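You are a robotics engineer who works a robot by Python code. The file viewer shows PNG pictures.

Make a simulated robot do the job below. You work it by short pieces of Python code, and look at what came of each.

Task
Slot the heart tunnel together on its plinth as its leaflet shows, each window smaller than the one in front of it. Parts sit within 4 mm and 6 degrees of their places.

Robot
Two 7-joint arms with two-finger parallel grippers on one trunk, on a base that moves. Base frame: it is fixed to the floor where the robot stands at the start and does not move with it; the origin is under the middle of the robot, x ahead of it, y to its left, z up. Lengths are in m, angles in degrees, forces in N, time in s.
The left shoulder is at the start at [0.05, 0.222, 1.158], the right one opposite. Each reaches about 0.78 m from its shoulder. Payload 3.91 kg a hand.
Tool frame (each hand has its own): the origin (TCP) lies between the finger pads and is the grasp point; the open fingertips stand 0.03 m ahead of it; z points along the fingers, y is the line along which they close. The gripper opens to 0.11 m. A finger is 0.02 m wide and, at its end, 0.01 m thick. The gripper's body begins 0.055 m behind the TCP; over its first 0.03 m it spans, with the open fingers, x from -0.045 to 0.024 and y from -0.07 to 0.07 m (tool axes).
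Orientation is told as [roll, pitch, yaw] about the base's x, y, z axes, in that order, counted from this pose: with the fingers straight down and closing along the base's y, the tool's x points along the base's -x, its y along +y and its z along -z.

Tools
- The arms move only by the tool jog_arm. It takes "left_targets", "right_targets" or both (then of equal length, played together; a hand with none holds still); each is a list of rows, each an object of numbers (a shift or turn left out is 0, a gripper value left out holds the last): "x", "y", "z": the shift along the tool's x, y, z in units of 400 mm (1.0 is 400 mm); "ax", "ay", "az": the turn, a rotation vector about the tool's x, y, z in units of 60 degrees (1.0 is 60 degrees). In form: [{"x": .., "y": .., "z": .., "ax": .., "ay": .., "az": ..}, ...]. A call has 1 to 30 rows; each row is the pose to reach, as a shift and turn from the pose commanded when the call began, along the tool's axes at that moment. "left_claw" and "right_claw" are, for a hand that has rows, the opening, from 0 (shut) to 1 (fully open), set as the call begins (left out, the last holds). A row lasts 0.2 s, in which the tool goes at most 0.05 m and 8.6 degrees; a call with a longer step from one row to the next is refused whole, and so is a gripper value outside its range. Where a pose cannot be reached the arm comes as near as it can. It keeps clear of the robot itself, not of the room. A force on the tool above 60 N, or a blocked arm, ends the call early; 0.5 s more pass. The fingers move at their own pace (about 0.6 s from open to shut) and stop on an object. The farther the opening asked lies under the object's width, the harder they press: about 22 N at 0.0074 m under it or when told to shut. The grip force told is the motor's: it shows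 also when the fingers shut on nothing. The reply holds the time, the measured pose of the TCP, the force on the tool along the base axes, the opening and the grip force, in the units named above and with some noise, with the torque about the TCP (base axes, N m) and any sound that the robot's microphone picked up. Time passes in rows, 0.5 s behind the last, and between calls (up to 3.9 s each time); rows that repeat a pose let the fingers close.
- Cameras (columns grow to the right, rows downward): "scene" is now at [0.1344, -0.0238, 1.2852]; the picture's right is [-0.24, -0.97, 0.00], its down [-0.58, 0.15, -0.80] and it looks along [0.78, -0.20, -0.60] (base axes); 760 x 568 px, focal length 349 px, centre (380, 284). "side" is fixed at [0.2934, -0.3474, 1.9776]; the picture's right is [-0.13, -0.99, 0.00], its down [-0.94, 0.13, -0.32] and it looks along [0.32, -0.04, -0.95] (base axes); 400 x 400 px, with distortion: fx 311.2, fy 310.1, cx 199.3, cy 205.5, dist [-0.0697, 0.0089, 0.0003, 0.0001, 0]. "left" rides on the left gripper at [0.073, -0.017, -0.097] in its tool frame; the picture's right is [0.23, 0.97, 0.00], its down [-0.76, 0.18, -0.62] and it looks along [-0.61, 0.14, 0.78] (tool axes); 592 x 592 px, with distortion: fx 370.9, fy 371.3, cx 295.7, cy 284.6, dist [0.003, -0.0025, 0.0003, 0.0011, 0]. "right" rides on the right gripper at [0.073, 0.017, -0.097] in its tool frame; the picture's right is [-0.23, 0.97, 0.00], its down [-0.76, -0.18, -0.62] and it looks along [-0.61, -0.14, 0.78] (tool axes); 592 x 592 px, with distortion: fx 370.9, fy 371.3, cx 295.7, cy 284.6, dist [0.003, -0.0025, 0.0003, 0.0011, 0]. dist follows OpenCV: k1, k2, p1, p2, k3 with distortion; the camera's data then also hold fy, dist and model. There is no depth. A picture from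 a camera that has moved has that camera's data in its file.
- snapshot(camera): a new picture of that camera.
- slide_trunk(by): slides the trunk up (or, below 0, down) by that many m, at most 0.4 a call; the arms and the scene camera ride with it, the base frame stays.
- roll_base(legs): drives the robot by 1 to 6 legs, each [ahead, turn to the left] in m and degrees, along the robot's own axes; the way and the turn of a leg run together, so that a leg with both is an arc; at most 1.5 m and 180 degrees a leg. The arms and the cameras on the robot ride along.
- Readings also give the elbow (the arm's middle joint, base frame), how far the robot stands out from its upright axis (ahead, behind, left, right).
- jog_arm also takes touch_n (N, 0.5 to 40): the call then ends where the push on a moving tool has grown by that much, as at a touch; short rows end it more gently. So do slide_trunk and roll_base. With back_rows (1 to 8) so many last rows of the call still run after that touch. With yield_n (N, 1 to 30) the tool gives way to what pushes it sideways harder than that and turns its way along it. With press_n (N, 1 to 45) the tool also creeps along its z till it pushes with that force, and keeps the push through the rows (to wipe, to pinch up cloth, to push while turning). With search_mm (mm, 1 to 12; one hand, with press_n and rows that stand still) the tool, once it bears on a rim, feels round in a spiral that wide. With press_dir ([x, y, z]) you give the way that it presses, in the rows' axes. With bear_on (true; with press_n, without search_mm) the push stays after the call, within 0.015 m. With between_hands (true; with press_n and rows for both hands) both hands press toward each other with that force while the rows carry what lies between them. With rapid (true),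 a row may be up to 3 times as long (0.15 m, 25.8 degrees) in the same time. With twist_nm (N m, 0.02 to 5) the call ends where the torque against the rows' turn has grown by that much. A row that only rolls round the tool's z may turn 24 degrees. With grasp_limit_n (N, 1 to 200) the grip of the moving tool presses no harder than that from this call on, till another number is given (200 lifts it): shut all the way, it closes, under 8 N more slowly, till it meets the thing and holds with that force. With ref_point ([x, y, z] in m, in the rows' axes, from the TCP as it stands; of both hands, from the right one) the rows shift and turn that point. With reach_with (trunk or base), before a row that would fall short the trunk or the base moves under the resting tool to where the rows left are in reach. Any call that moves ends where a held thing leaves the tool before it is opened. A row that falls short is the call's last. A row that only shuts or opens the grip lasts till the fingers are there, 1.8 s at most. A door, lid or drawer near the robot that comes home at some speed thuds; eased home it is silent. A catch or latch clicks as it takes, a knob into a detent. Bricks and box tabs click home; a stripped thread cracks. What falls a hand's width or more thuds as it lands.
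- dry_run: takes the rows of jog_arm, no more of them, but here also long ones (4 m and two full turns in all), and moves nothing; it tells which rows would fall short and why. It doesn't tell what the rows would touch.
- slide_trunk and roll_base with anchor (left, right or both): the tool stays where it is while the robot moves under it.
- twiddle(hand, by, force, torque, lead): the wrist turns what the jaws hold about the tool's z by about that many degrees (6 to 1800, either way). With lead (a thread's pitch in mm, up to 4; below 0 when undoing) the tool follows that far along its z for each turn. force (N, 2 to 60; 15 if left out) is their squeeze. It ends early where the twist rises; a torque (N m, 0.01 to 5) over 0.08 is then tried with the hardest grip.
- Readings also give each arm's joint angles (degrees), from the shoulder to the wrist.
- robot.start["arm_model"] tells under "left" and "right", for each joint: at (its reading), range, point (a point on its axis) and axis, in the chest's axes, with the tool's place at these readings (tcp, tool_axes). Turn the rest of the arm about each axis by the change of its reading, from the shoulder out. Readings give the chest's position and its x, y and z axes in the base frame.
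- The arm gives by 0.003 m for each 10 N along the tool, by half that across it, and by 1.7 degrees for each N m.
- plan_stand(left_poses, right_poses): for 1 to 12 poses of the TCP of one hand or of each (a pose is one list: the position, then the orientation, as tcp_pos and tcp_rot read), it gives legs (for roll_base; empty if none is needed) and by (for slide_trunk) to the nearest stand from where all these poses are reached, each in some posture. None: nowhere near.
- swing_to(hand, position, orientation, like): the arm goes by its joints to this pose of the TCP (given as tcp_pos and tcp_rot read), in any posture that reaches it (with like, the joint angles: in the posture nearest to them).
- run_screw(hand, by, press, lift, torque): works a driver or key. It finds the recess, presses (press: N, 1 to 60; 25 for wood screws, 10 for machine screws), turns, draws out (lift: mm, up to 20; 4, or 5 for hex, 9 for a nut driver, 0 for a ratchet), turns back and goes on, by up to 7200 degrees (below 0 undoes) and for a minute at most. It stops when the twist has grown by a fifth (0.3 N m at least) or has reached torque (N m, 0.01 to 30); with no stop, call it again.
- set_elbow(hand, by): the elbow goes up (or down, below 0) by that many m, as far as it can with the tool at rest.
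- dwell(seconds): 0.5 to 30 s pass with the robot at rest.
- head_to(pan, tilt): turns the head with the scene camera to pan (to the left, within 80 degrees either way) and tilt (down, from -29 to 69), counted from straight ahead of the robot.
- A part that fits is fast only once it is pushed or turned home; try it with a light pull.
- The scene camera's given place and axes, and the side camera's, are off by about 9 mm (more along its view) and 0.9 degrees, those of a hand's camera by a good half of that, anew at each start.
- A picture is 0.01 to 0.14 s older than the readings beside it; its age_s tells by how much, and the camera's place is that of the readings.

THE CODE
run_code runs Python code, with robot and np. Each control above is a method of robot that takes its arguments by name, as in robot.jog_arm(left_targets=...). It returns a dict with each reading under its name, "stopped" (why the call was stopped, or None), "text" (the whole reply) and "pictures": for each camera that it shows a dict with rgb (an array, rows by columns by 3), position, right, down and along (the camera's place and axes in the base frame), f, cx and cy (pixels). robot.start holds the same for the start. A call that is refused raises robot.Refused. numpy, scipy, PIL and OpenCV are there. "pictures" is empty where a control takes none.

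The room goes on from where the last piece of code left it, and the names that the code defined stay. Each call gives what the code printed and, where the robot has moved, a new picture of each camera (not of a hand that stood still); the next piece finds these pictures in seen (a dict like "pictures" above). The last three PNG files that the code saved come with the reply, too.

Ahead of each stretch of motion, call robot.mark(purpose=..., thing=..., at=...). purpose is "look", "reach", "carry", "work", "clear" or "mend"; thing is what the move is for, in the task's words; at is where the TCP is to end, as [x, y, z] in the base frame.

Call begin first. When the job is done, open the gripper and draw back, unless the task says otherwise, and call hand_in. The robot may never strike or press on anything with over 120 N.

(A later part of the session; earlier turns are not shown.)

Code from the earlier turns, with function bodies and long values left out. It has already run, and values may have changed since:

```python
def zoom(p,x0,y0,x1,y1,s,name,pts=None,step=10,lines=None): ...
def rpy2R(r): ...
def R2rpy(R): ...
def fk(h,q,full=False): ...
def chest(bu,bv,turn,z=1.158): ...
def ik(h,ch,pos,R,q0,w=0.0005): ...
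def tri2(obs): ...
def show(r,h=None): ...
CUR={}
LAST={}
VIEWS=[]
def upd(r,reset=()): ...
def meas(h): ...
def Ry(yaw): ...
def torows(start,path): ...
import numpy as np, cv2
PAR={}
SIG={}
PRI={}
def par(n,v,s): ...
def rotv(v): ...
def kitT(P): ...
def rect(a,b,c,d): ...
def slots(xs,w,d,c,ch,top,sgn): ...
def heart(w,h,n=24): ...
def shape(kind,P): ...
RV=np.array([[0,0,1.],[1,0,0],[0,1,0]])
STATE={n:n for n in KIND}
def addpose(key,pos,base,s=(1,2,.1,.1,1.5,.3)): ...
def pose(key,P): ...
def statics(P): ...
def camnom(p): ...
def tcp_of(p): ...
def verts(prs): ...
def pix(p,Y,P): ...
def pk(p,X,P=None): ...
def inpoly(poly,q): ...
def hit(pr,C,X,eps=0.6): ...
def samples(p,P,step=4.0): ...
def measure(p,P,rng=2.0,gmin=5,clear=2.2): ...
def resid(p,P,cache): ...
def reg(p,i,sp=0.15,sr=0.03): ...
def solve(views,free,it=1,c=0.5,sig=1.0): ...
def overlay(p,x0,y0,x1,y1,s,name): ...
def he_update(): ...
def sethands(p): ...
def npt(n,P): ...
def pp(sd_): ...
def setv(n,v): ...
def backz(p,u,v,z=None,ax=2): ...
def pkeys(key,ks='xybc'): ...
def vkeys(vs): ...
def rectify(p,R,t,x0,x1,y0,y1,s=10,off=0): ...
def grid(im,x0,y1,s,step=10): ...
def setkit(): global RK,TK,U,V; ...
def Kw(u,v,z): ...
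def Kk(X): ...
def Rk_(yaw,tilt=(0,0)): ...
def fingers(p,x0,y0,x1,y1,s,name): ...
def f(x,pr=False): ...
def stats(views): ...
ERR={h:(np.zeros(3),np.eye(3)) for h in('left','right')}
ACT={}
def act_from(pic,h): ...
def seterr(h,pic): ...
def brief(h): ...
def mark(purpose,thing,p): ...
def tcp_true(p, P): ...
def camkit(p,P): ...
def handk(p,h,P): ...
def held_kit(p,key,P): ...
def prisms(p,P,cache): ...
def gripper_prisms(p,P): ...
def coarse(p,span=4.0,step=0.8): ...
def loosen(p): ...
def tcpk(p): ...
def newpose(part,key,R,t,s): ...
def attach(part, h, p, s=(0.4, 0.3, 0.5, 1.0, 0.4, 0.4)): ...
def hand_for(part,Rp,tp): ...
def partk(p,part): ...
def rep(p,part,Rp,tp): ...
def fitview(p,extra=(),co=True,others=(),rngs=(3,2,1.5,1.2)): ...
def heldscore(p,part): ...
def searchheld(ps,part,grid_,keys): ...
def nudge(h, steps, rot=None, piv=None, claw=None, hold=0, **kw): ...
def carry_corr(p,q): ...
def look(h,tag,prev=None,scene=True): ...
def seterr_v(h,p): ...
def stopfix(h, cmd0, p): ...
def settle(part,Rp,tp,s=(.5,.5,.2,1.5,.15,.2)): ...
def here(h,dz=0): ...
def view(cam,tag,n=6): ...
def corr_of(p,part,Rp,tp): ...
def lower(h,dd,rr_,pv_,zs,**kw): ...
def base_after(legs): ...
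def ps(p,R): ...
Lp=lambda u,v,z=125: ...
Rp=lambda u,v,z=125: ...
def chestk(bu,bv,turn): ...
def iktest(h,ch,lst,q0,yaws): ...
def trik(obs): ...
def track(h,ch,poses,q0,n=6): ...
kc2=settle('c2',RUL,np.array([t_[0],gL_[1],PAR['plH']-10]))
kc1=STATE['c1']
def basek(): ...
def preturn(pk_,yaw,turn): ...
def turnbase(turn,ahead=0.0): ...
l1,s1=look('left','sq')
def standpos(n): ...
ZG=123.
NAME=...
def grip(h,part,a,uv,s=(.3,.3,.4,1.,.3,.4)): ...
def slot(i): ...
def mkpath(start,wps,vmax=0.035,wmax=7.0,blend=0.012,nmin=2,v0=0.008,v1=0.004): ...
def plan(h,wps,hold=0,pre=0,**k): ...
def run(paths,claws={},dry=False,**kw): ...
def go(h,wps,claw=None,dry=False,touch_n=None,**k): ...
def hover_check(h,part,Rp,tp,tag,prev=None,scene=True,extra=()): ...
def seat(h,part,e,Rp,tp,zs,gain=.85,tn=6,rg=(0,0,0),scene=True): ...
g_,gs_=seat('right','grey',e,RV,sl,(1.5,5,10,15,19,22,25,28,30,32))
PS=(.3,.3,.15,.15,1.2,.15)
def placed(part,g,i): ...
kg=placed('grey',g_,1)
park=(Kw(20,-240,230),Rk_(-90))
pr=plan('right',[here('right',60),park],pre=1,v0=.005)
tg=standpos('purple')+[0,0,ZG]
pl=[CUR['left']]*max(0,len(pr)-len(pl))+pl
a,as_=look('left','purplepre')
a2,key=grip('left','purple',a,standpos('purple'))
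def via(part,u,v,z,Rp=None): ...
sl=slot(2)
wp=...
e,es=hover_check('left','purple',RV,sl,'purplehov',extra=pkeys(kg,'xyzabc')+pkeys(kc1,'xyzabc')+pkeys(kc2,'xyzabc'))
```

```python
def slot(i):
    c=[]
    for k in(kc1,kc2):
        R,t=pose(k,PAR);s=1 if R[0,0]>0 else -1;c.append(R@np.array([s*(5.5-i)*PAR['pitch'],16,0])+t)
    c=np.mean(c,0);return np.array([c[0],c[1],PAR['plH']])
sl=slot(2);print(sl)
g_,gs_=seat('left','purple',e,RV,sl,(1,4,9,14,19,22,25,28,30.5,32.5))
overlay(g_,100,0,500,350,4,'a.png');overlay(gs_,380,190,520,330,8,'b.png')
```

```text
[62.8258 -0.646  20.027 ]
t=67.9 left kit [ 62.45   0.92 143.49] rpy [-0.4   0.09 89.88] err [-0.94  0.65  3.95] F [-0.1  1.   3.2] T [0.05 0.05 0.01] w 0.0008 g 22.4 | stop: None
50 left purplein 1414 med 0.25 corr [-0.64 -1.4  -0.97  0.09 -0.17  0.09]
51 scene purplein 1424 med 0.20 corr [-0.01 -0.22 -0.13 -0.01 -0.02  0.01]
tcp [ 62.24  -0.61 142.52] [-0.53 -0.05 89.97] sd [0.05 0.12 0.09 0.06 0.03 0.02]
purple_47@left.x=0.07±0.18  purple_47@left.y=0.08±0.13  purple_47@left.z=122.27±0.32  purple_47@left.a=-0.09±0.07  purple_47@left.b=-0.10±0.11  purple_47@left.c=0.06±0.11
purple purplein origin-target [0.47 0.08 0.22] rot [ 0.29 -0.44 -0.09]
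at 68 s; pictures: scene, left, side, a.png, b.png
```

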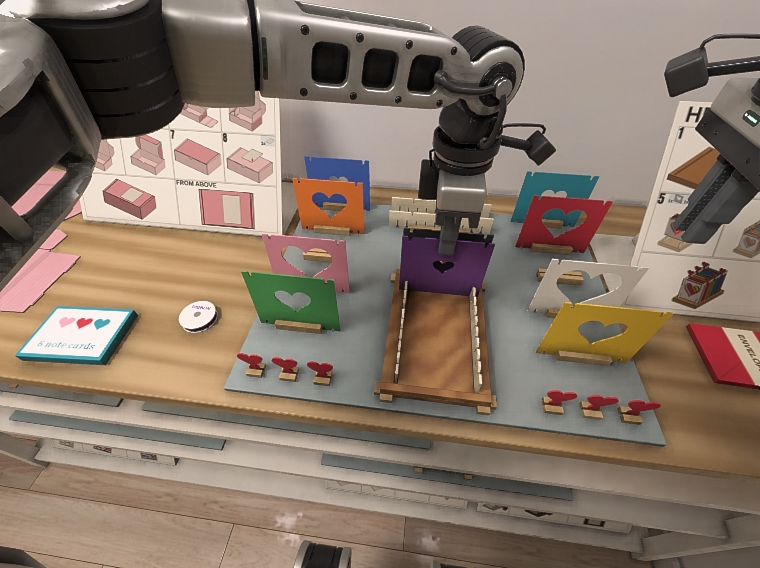

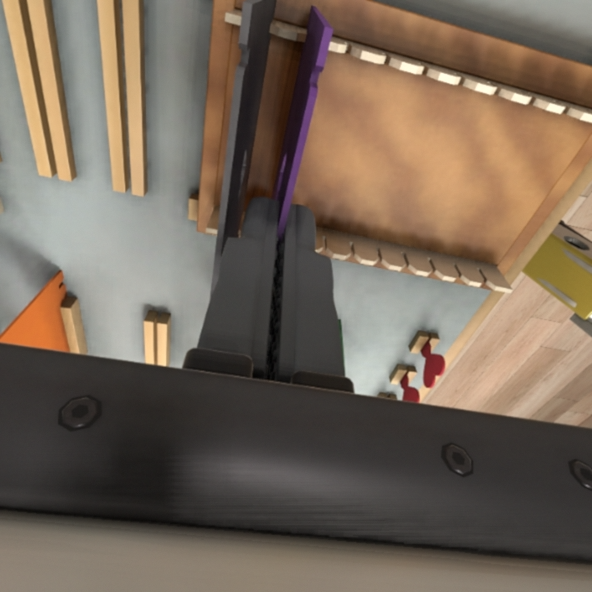

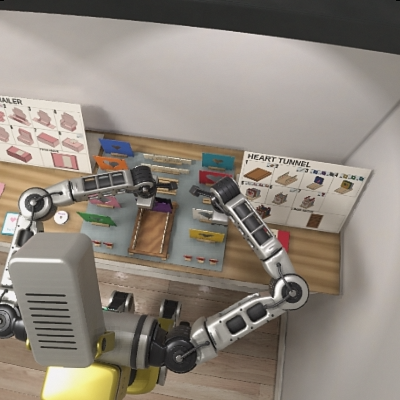

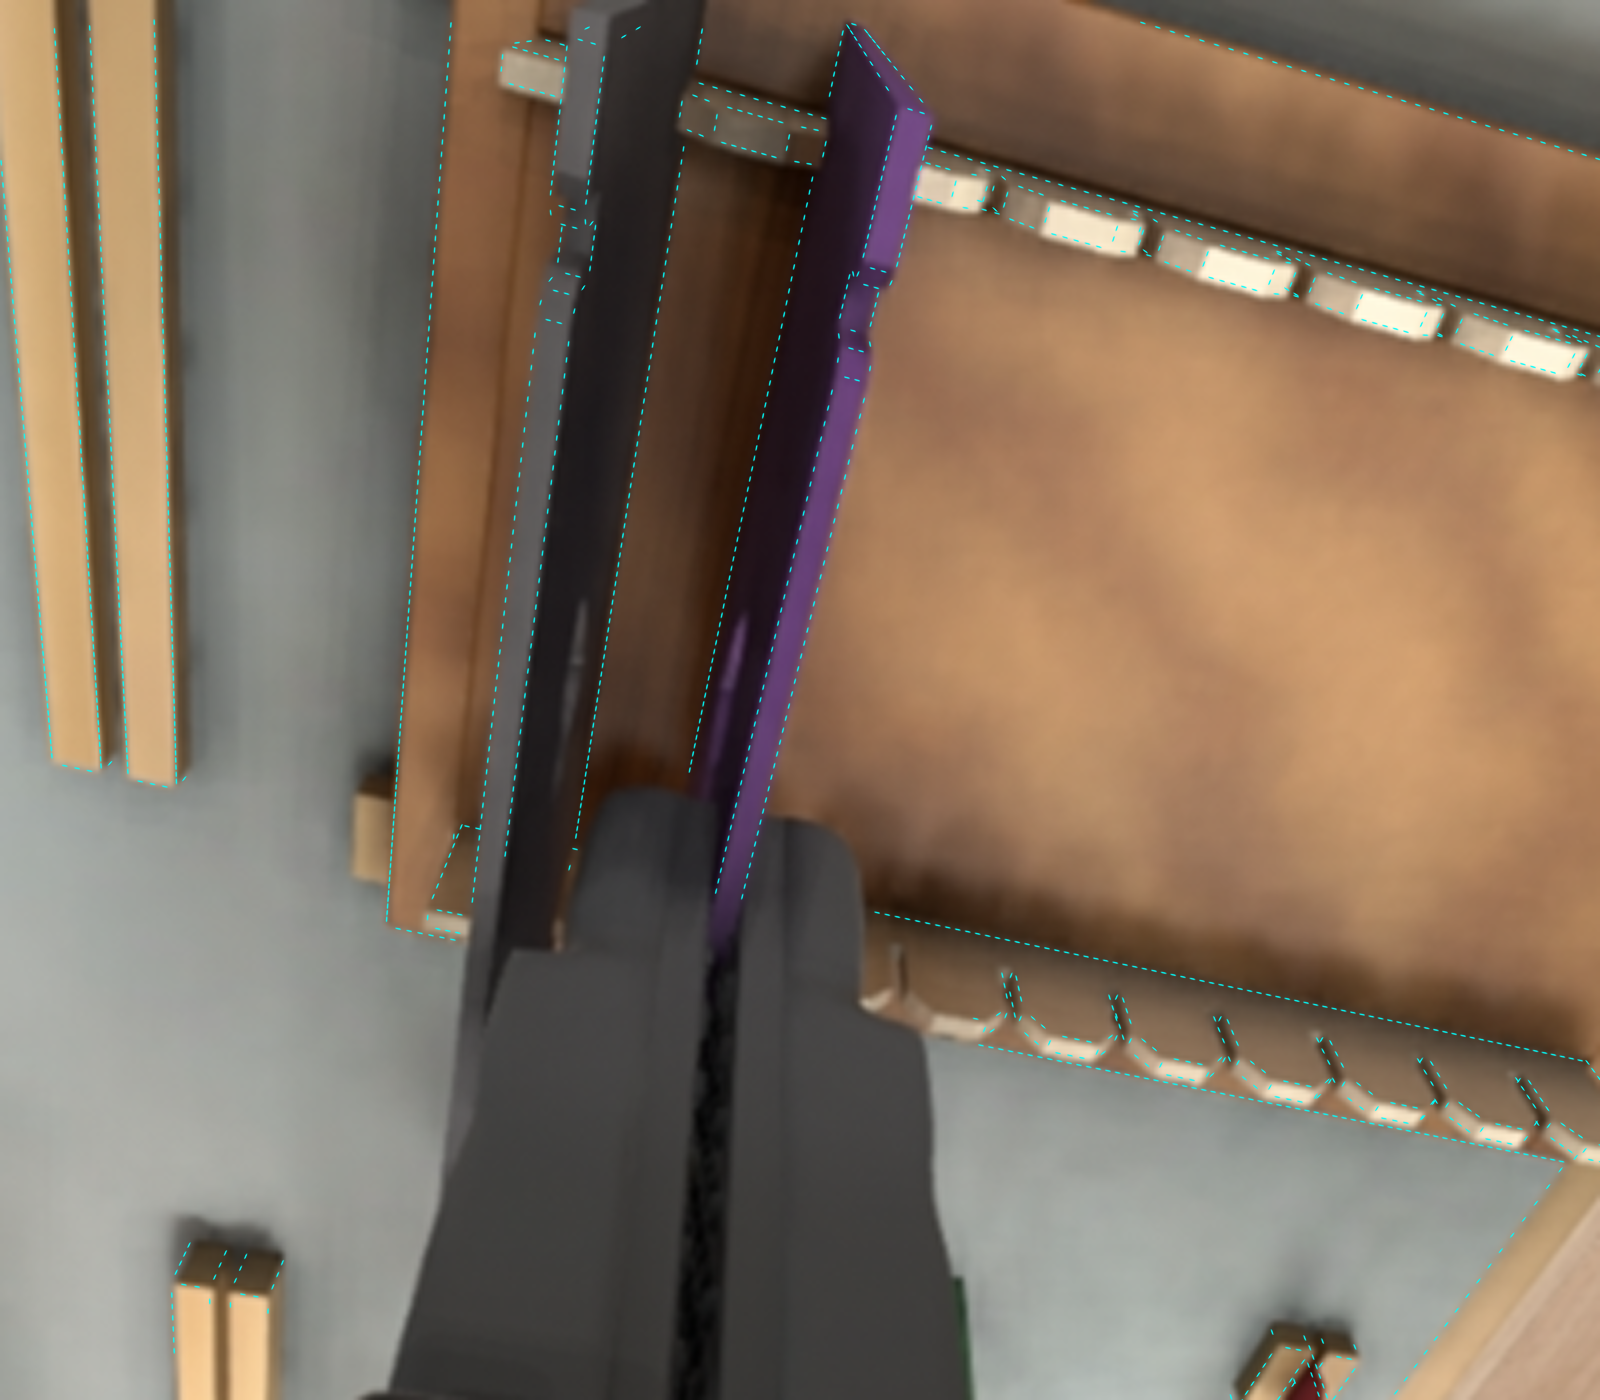

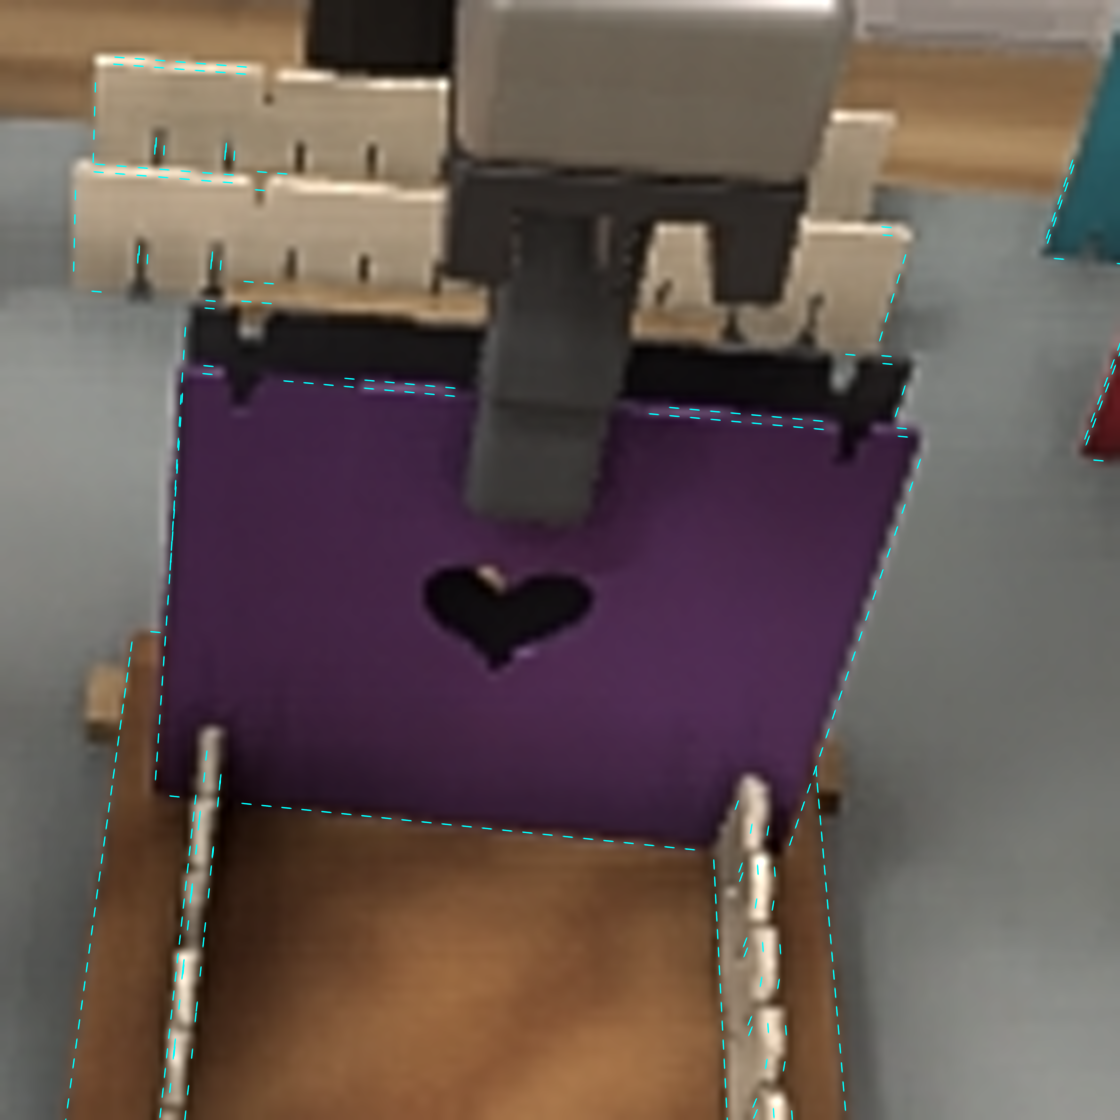

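```python
PS=(.3,.7,.15,.12,1.0,.15)
for k_ in(kg,): SIG[k_+'.y']=.8;PAR[k_+'.y']=-.9;PRI[k_+'.y']=-.6
kp=placed('purple',g_,2)
def release_plan(h,g,wps,**k):
    # first take the preload off while the fingers open, then rise
    R,t=tcp_true(g,PAR);c=CUR[h];up=(np.array([c[0][0],c[0][1],max(c[0][2],t[2]/1000-0.0005)]),c[1])
    ERR[h]=(np.array([ERR[h][0][0],ERR[h][0][1],0.0003]),ERR[h][1])
    CUR[h]=up;w=[here(h,x) if np.isscalar(x) else x for x in wps];path=[up,up]+plan(h,w,v0=.005,**k);CUR[h]=c;return path
mark('clear','purple panel',Kw(140,190,200))
run({'left':release_plan('left',g_,[50,(Kw(140,190,200),Rk_(90))])},{'left':0.008})
mark('reach','blue panel',Kw(*(standpos('blue')+[0,0,ZG])))
def turnbase(turn,ahead=0.0,anchor=None):
    r=robot.roll_base(legs=[[float(ahead),float(turn)]],**({'anchor':anchor} if anchor else {}));upd(r)
    for h in('left','right'):
        m=meas(h);pic=r['pictures'].get(h)
        ACT[h]=act_from(pic,h) if pic else m;CUR[h]=((m[0]+ACT[h][0])/2-[0,0,.001],ACT[h][1]);ERR[h]=(np.zeros(3),np.eye(3));brief(h)
    print('base',basek(),LAST['left_joint angles'],LAST['right_joint angles']);return r
r=turnbase(-36,anchor='left')
def rehome(h,tag,scene=True):
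    p,q=look(h,tag,scene=scene);fitview(p,others=[q] if q else []);R,t=tcp_true(p,PAR);CUR[h]=(t/1000,R);ERR[h]=(np.zeros(3),np.eye(3));return p,q
l1,s1=rehome('left','turnL')
tg=standpos('blue')+[0,0,ZG]
go('left',[(Kw(*(tg+[0,0,55])),Rk_(90)),(Kw(*tg),Rk_(90))],dry=True)
```

```text
t=70.9 left kit [141.8  192.38 199.62] rpy [ 0.14  0.03 90.28] err [ 0.45  1.23 -0.08] F [ 0.3  0.2 -0.2] T [ 0.01 -0.01 -0.02] w 0.008 g 0.0 | stop: None
t=76.8 left kit [141.02 191.71 200.78] rpy [-0.1   0.2  90.24] err [0. 0. 1.] F [-0.4  0.5  0.4] T [ 0.02  0.03 -0.01] w 0.008 g 0.0 | stop: None
t=76.8 right kit [-222.74 -446.61  231.98] rpy [  -0.2    -0.1  -126.36] err [0. 0. 1.] F [-0.3 -0.4 -0.2] T [-0.03 -0.03  0.02] w 0.0101 g 0.0 | stop: None
base (array([-420.719 ,   28.2895]), np.float64(-35.659651405041984)) [119.7, 87.0, -109.3, 103.0, -86.1, 99.7, -37.8] [106.6, 56.2, -94.2, 100.4, -78.9, 98.1, -44.9]
52 left turnL 889 med 0.20 corr [ 0.42 -0.02  0.3  -0.05 -0.13  0.07]
53 scene turnL 1741 med 0.21 corr [-0.28 -0.45  0.18  0.02 -0.01  0.01]
tcp [141.02 192.17 200.72] [-0.11  0.17 90.39] sd [0.1  0.17 0.07 0.06 0.03 0.02]
9 every row is in reach
at 77 s; pictures: scene, right, left, side
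```

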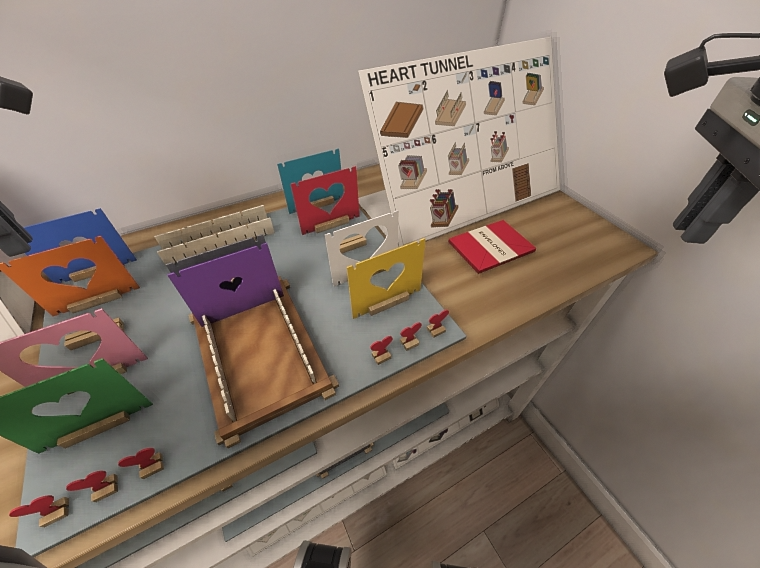

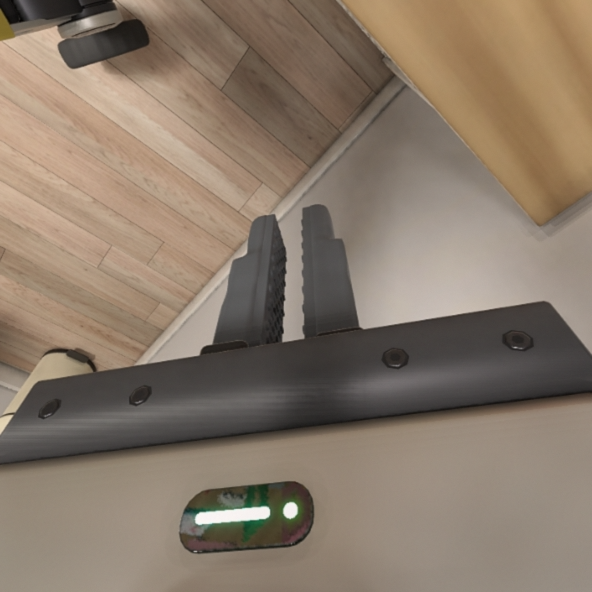

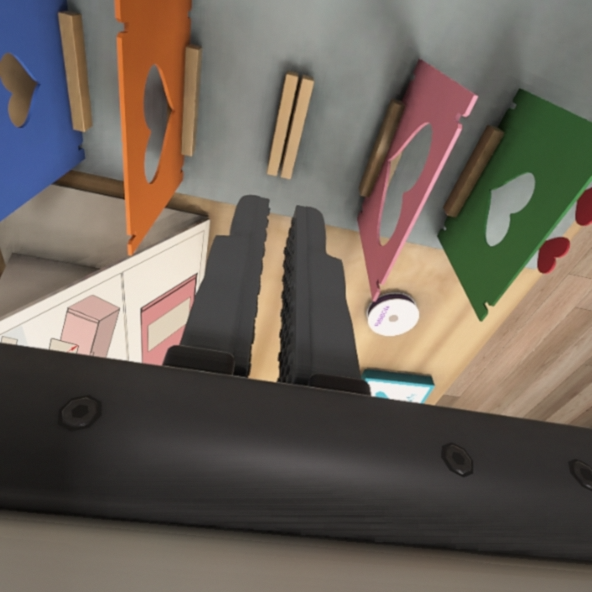

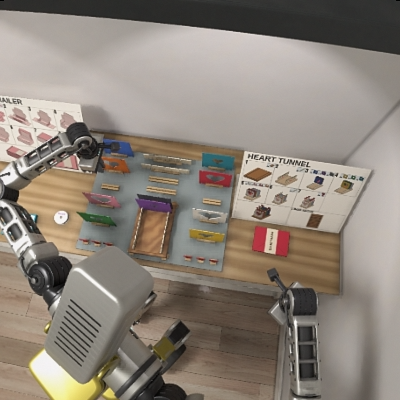

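```python
print([backz(VIEWS[0],u,v,-4).round(0) for u,v in [(365,222),(455,222.5)]],[backz(VIEWS[5],u,v,-4).round(0) for u,v in [(240,324),(400,317)]],[backz(VIEWS[2],u,v,-4).round(0) for u,v in [(140,137),(200,143.5)]])
zoom(s1,355,30,565,245,6,'a.png',step=0)
```

```text
[array([379., 123.,  -4.]), array([ 384., -137.,   -4.])] [array([ 389., -134.,   -4.]), array([387., 129.,  -4.])] [array([388., 139.,  -4.]), array([ 395., -121.,   -4.])]
at 77 s; pictures: a.png
```

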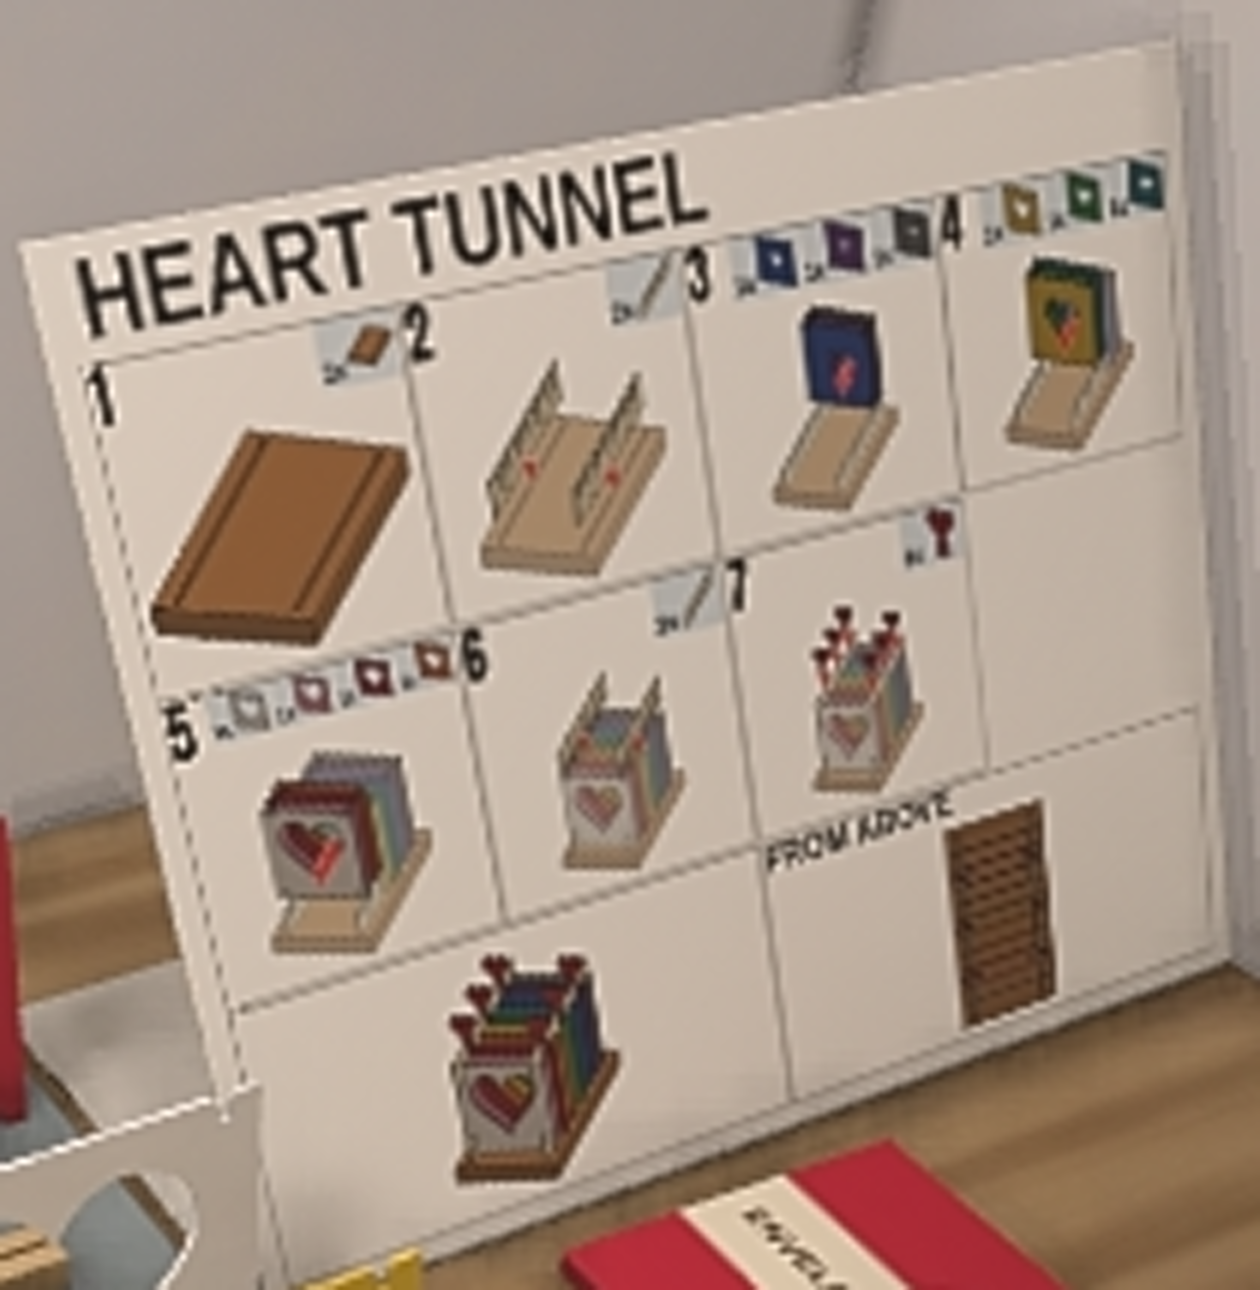

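```python
go('left',[(Kw(*(tg+[0,0,58])),Rk_(90)),(Kw(*tg),Rk_(90))],claw=0.02,v1=.002,blend=.01)
a,_=look('left','bluepre',scene=False);fitview(a,pkeys('blue'));seterr_v('left',a)
overlay(a,0,0,592,400,2.5,'a.png')
if abs(tcpk(a)[1][0]-tg[0])<3 and not LAST['stopped']:
    a2,key=grip('left','blue',a,standpos('blue'))
```

```text
t=79.1 left kit [290.2  205.21 122.51] rpy [ 0.13 -0.21 89.84] err [ 0.6   0.37 -0.49] F [ 0.2 -0.2 -0.5] T [ 0.02 -0.    0.02] w 0.0198 g 0.1 | stop: None
54 left bluepre 702 med 0.14 corr [ 0.53 -0.48 -0.4  -0.06  0.21  0.12]
tcp [290.84 204.9  122.11] [ 0.31 -0.08 89.96] sd [0.11 0.11 0.11 0.05 0.04 0.05]
blue.x=289.35±0.18  blue.y=205.00±0.21  blue.b=2.40±0.10  blue.c=0.04±0.07
ERR [ 1.25  0.06 -0.89] [ 0.08  0.31 -0.04]
centre by [-1.25  0.1   0.  ]
t=79.8 left kit [290.31 204.25 122.97] rpy [ 0.1  -0.18 89.85] err [ 1.96 -0.69 -0.03] F [ 0.7 -0.1  0.5] T [ 0.02 -0.01  0.01] w 0.0006 g 21.9 | stop: None
55 left bluegrip 528 med 0.20 corr [ 0.21  1.19 -0.51 -0.08  0.21  0.15]
tcp [290.16 205.46 122.46] [ 0.28 -0.05 90.  ] sd [0.1  0.12 0.1  0.05 0.04 0.05]
55 left bluegrip 625 med 0.15 corr [-0.02  1.27 -0.82 -0.06  0.21  0.13]
tcp [289.93 205.46 122.15] [ 0.28 -0.07 89.97] sd [0.1  0.11 0.11 0.05 0.04 0.04]
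blue_55@left.x=0.49±0.21  blue_55@left.y=-0.06±0.19  blue_55@left.z=122.49±0.39  blue_55@left.a=0.03±0.10  blue_55@left.b=0.06±0.14  blue_55@left.c=0.03±0.12
ERR [ 1.58  0.51 -0.85] [ 0.07  0.28 -0.03]
at 80 s; pictures: scene, left, side, a.png
```

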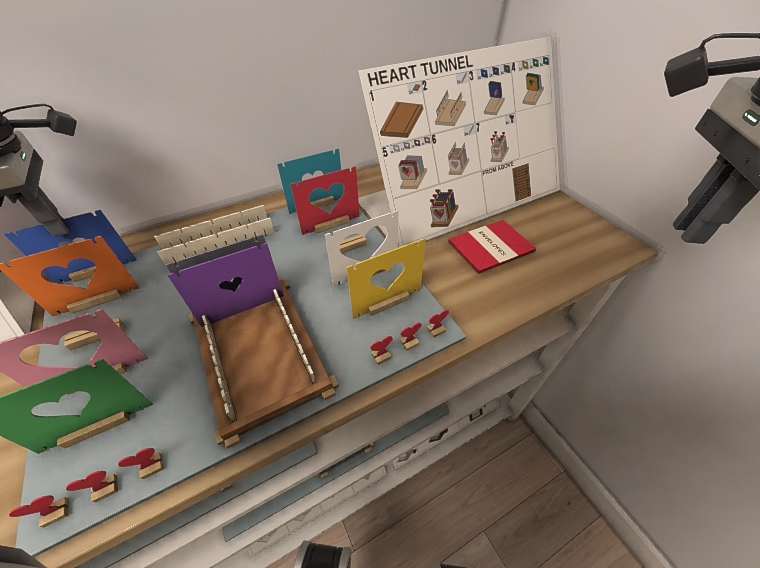

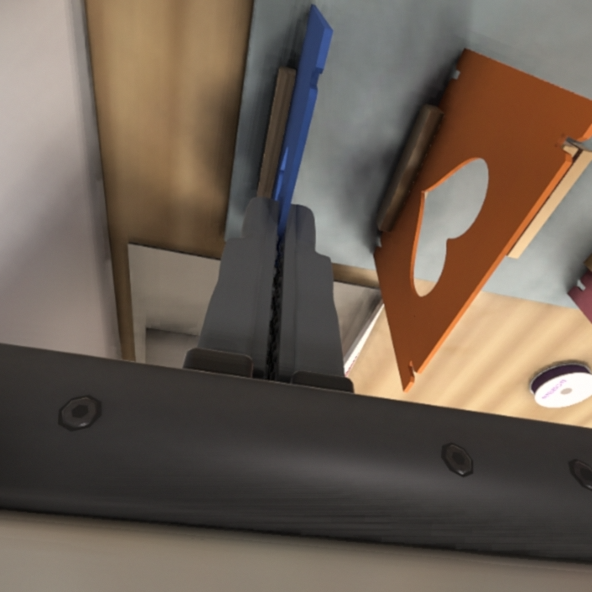

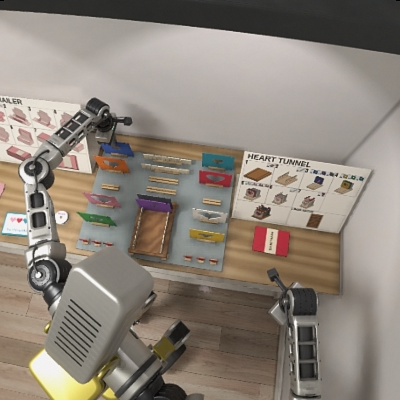

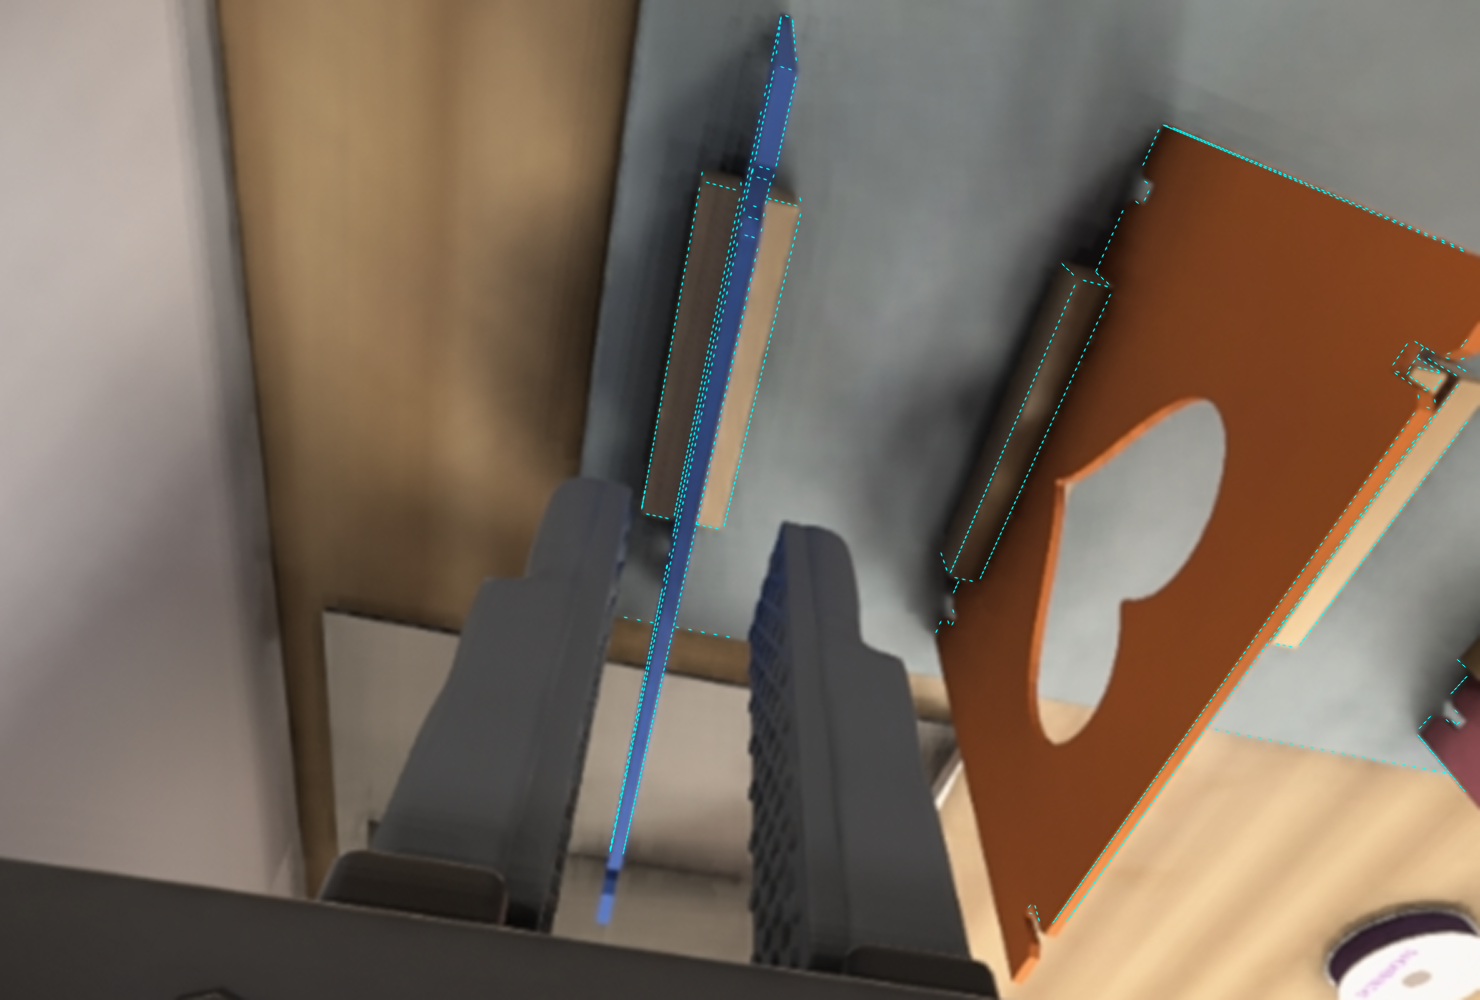

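```python
PLACED=[kg,kp]
def carry_panel(h,part,i,mids,err=None,scene=True):
    sl=slot(i);mark('carry',NAME[part],via(part,*sl)[0])
    ERR[h]=(np.zeros(3) if err is None else RK@np.array(err)/1000,ERR[h][1])
    wp=[here(h,55)]+[via(part,*m) for m in mids]+[via(part,sl[0],sl[1],88),via(part,sl[0],sl[1],50)]
    path=plan(h,wp,v0=.0015,v1=.002);t=robot.dry_run(**{h+'_targets':torows(CUR[h],path)})['text'];print(len(path),t)
    assert t.startswith('every row'),t
    run({h:path})
    e,es=hover_check(h,part,RV,sl,part+'hov',scene=scene,extra=sum([pkeys(k,'xyzabc') for k in PLACED[-2:]+[kc1,kc2]],[]));seterr_v(h,e)
    sl=slot(i);print('slot',sl);rep(e,part,RV,sl);return e,es,sl
e,es,sl=carry_panel('left','blue',3,[(255,135,152),(slot(3)[0]-8,0,158)],err=(.3,0,0))
overlay(e,100,0,500,350,4,'a.png');overlay(es,150,170,330,400,6,'b.png')
```

```text
22 every row is in reach
t=84.6 left kit [ 44.61   1.03 171.22] rpy [-0.2  -0.13 89.83] err [ 0.1   1.42 -1.27] F [-0.6  0.   0. ] T [ 0.02 -0.04  0.01] w 0.0006 g 22.2 | stop: None
56 left bluehov 1499 med 0.17 corr [-1.4  -1.32  0.78 -0.02 -0.14  0.13]
57 scene bluehov 1538 med 0.19 corr [-0.31 -0.45  0.14  0.02 -0.01  0.01]
tcp [ 43.65  -0.64 172.  ] [-0.35 -0.15 89.97] sd [0.2  0.15 0.09 0.05 0.05 0.02]
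blue_55@left.x=0.51±0.18  blue_55@left.y=0.21±0.09  blue_55@left.z=122.13±0.30  blue_55@left.a=-0.10±0.05  blue_55@left.b=0.05±0.12  blue_55@left.c=-0.01±0.10  grey_45.x=81.20±0.16  grey_45.y=-1.00±0.37  grey_45.z=20.03±0.15  grey_45.a=0.00±0.14  grey_45.b=-0.19±0.11  grey_45.c=-0.03±0.09  purple_52.x=63.28±0.13  purple_52.y=-0.74±0.37  purple_52.z=20.05±0.15  purple_52.a=0.01±0.11  purple_52.b=-0.22±0.08  purple_52.c=-0.03±0.08  c1_21.x=0.16±0.17  c1_21.y=-50.88±0.37  c1_21.z=10.10±0.19  c1_21.a=1.13±0.62  c1_21.b=-0.01±0.14  c1_21.c=-0.05±0.06  c2_32.x=-0.00±0.17  c2_32.y=50.81±0.40  c2_32.z=10.05±0.19  c2_32.a=0.23±0.69  c2_32.b=-0.01±0.14  c2_32.c=-0.02±0.12
blue bluehov origin-target [-0.63 -0.18 29.83] rot [ 0.06 -0.25 -0.03]
ERR [-0.86 -0.25 -0.49] [ 0.11 -0.09 -0.09]
slot [45.095  -0.2554 20.027 ]
blue bluehov origin-target [-0.91 -0.57 29.83] rot [ 0.06 -0.25 -0.03]
at 85 s; pictures: scene, left, side, a.png, b.png
```

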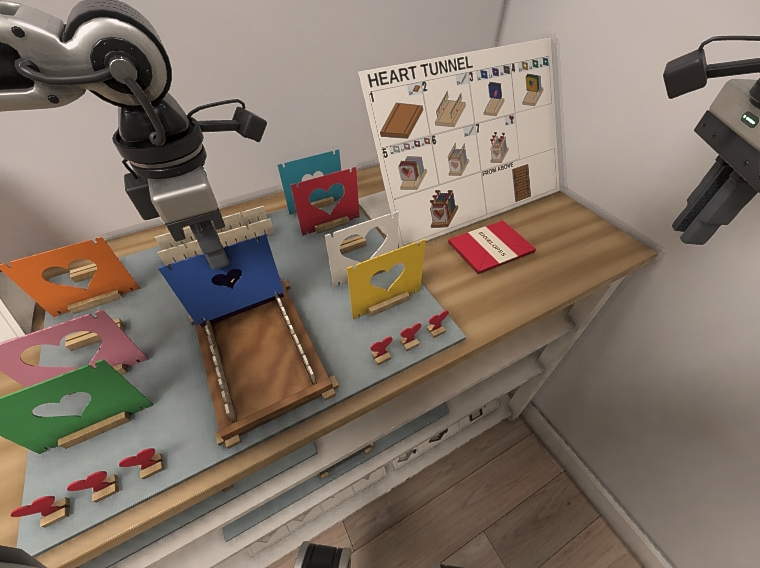

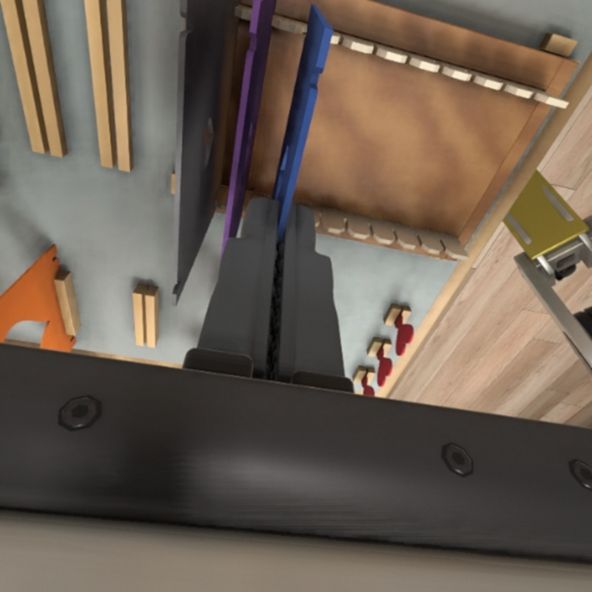

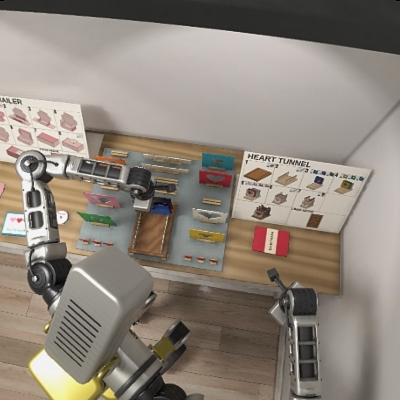

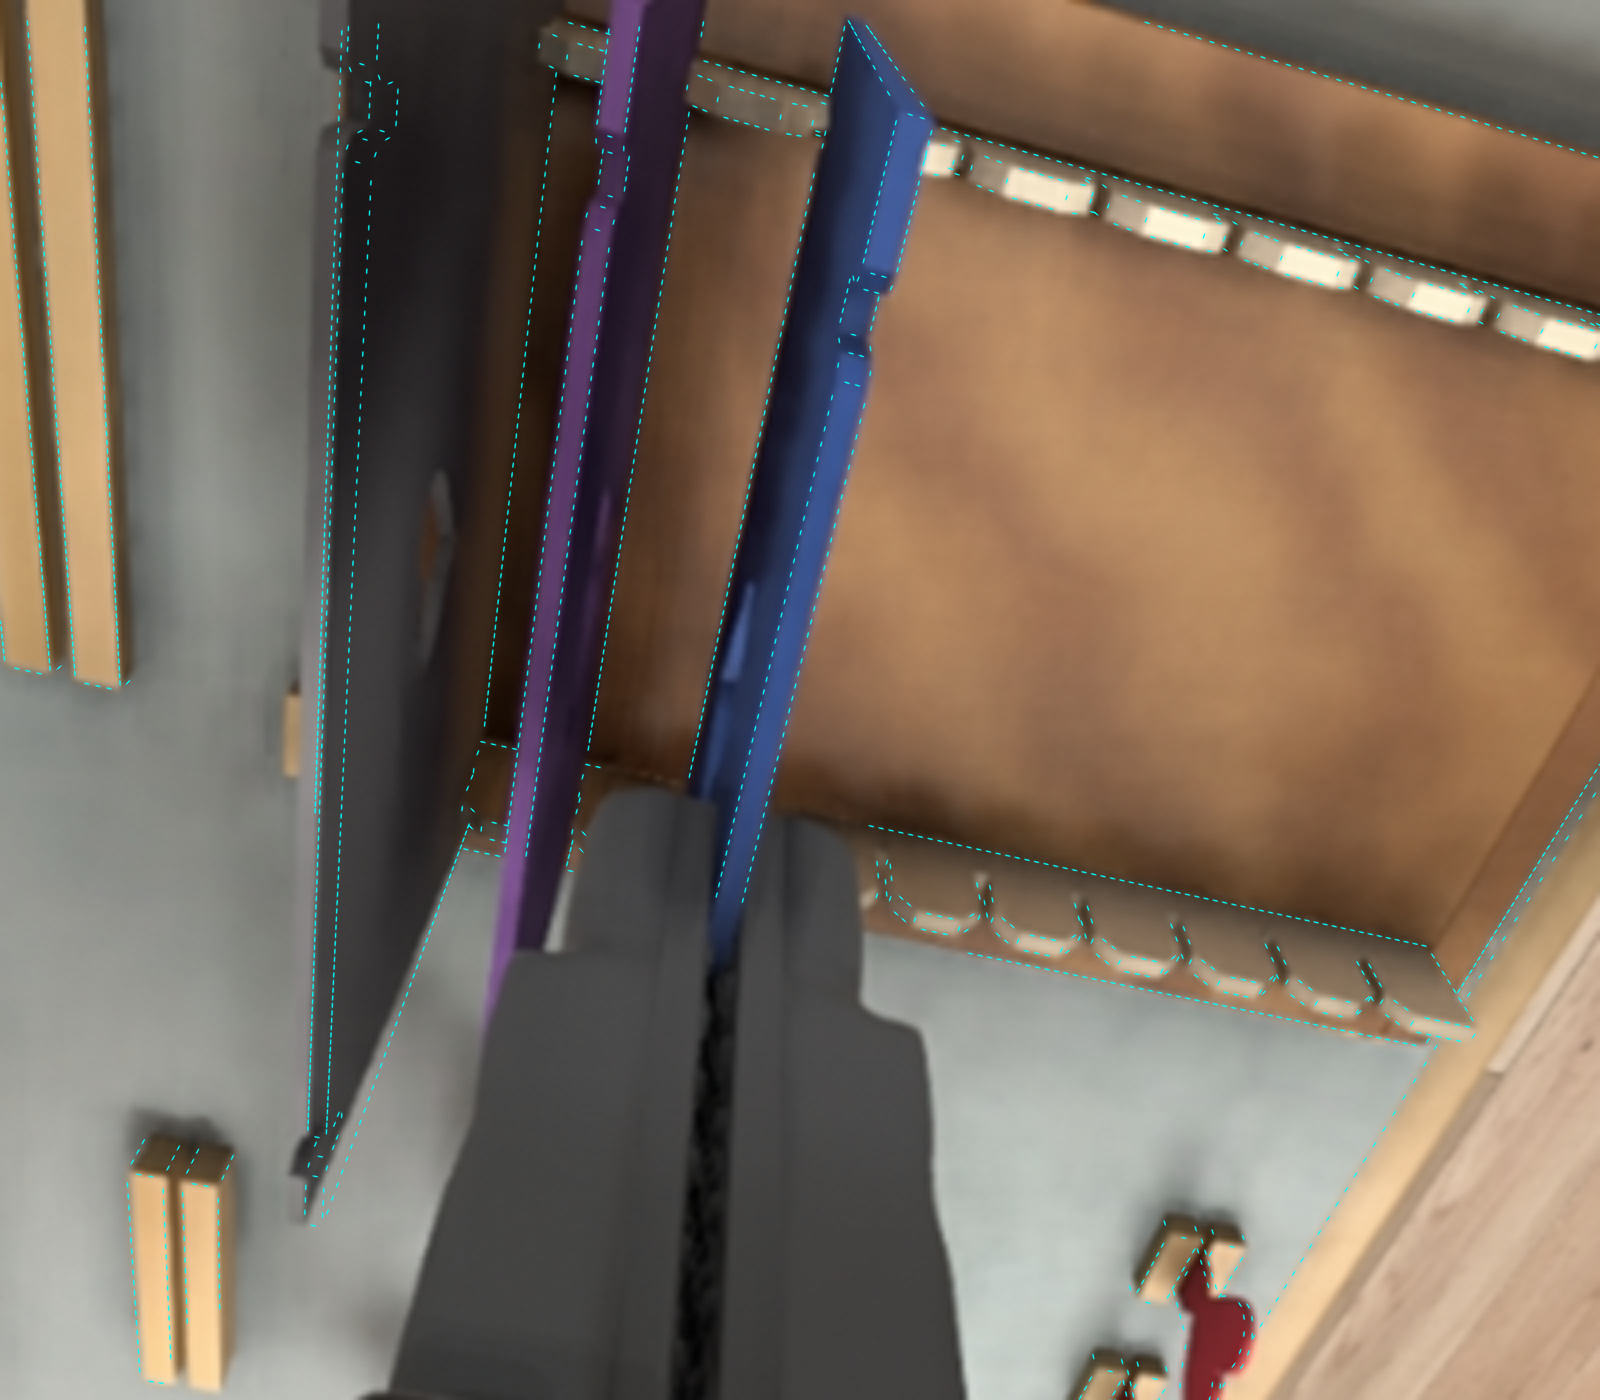

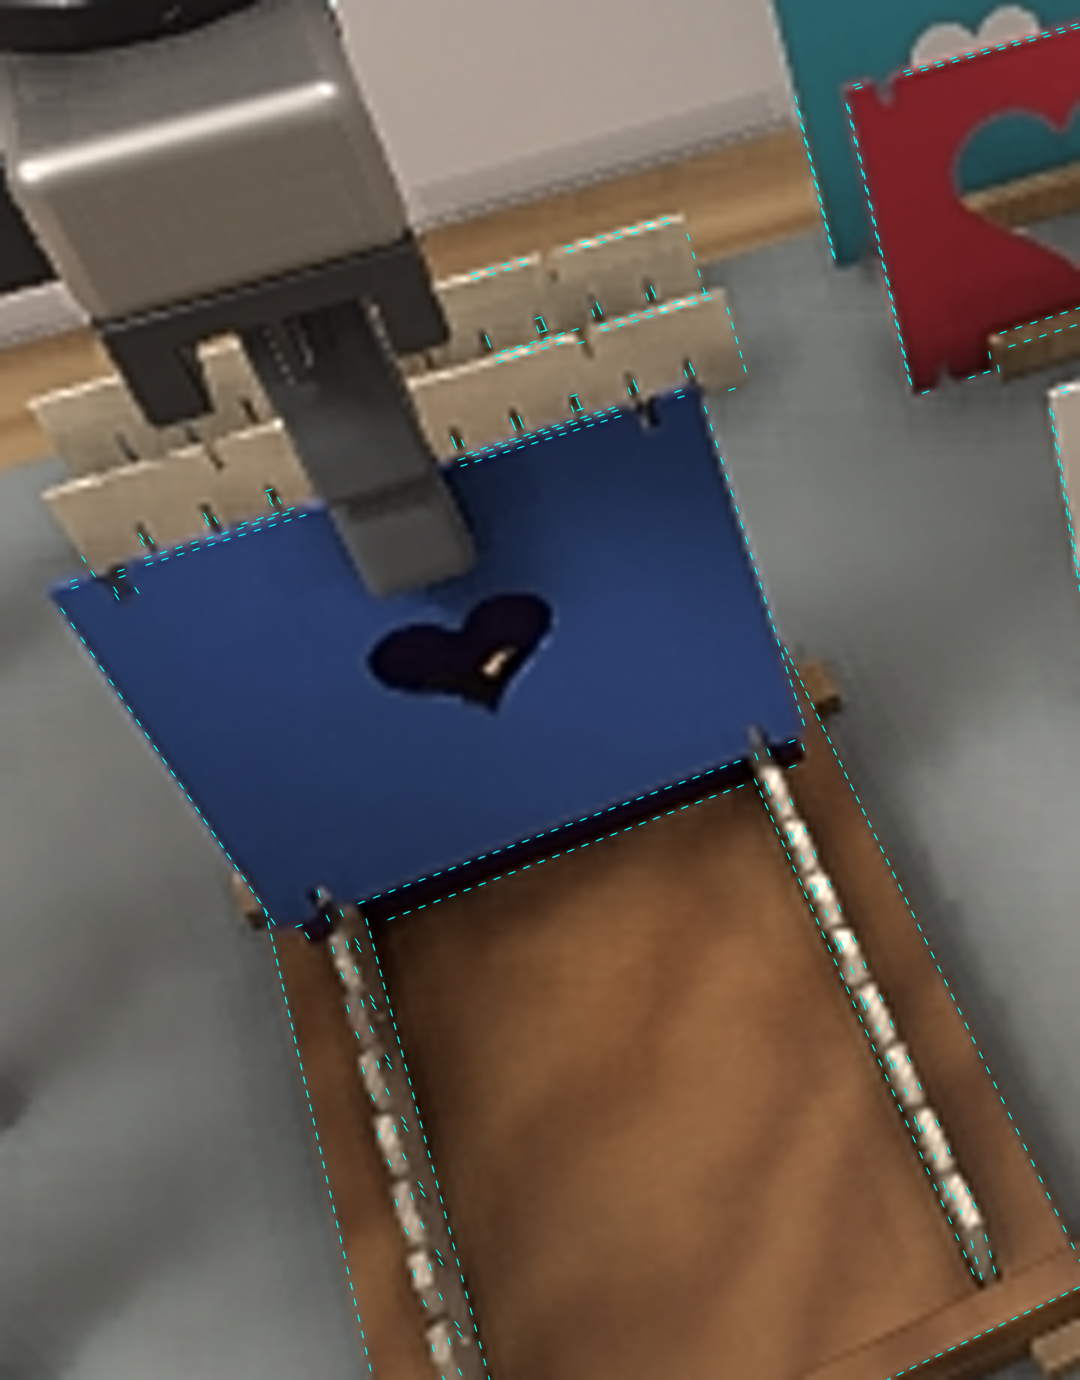

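```python
sl[1]=-.45;PAR[kg+'.b']=.7
ZS=(1,4,9,14,19,22,25,28,30.3,32)
g_,gs_=seat('left','blue',e,RV,sl,ZS)
overlay(g_,100,0,500,350,3,'a.png')
```

```text
t=86.8 left kit [ 44.34   0.08 142.09] rpy [-0.23 -0.11 89.89] err [-0.95  0.15  1.6 ] F [ 0.5 -0.4  3.4] T [0.22 0.   0.05] w 0.0006 g 21.7 | stop: None
58 left bluein 1320 med 0.19 corr [ 0.24 -0.46 -0.07 -0.13 -0.18  0.05]
59 scene bluein 1457 med 0.17 corr [-0.22 -0.27  0.06  0.01 -0.01  0.  ]
tcp [ 44.7   -0.29 142.02] [-0.44 -0.04 89.94] sd [0.04 0.09 0.08 0.05 0.02 0.02]
blue_55@left.x=0.55±0.19  blue_55@left.y=0.12±0.12  blue_55@left.z=122.12±0.30  blue_55@left.a=-0.08±0.06  blue_55@left.b=0.05±0.12  blue_55@left.c=0.05±0.10
blue bluein origin-target [ 0.41 -0.3  -0.13] rot [-0.05 -0.35 -0.11]
at 87 s; pictures: scene, left, side, a.png
```

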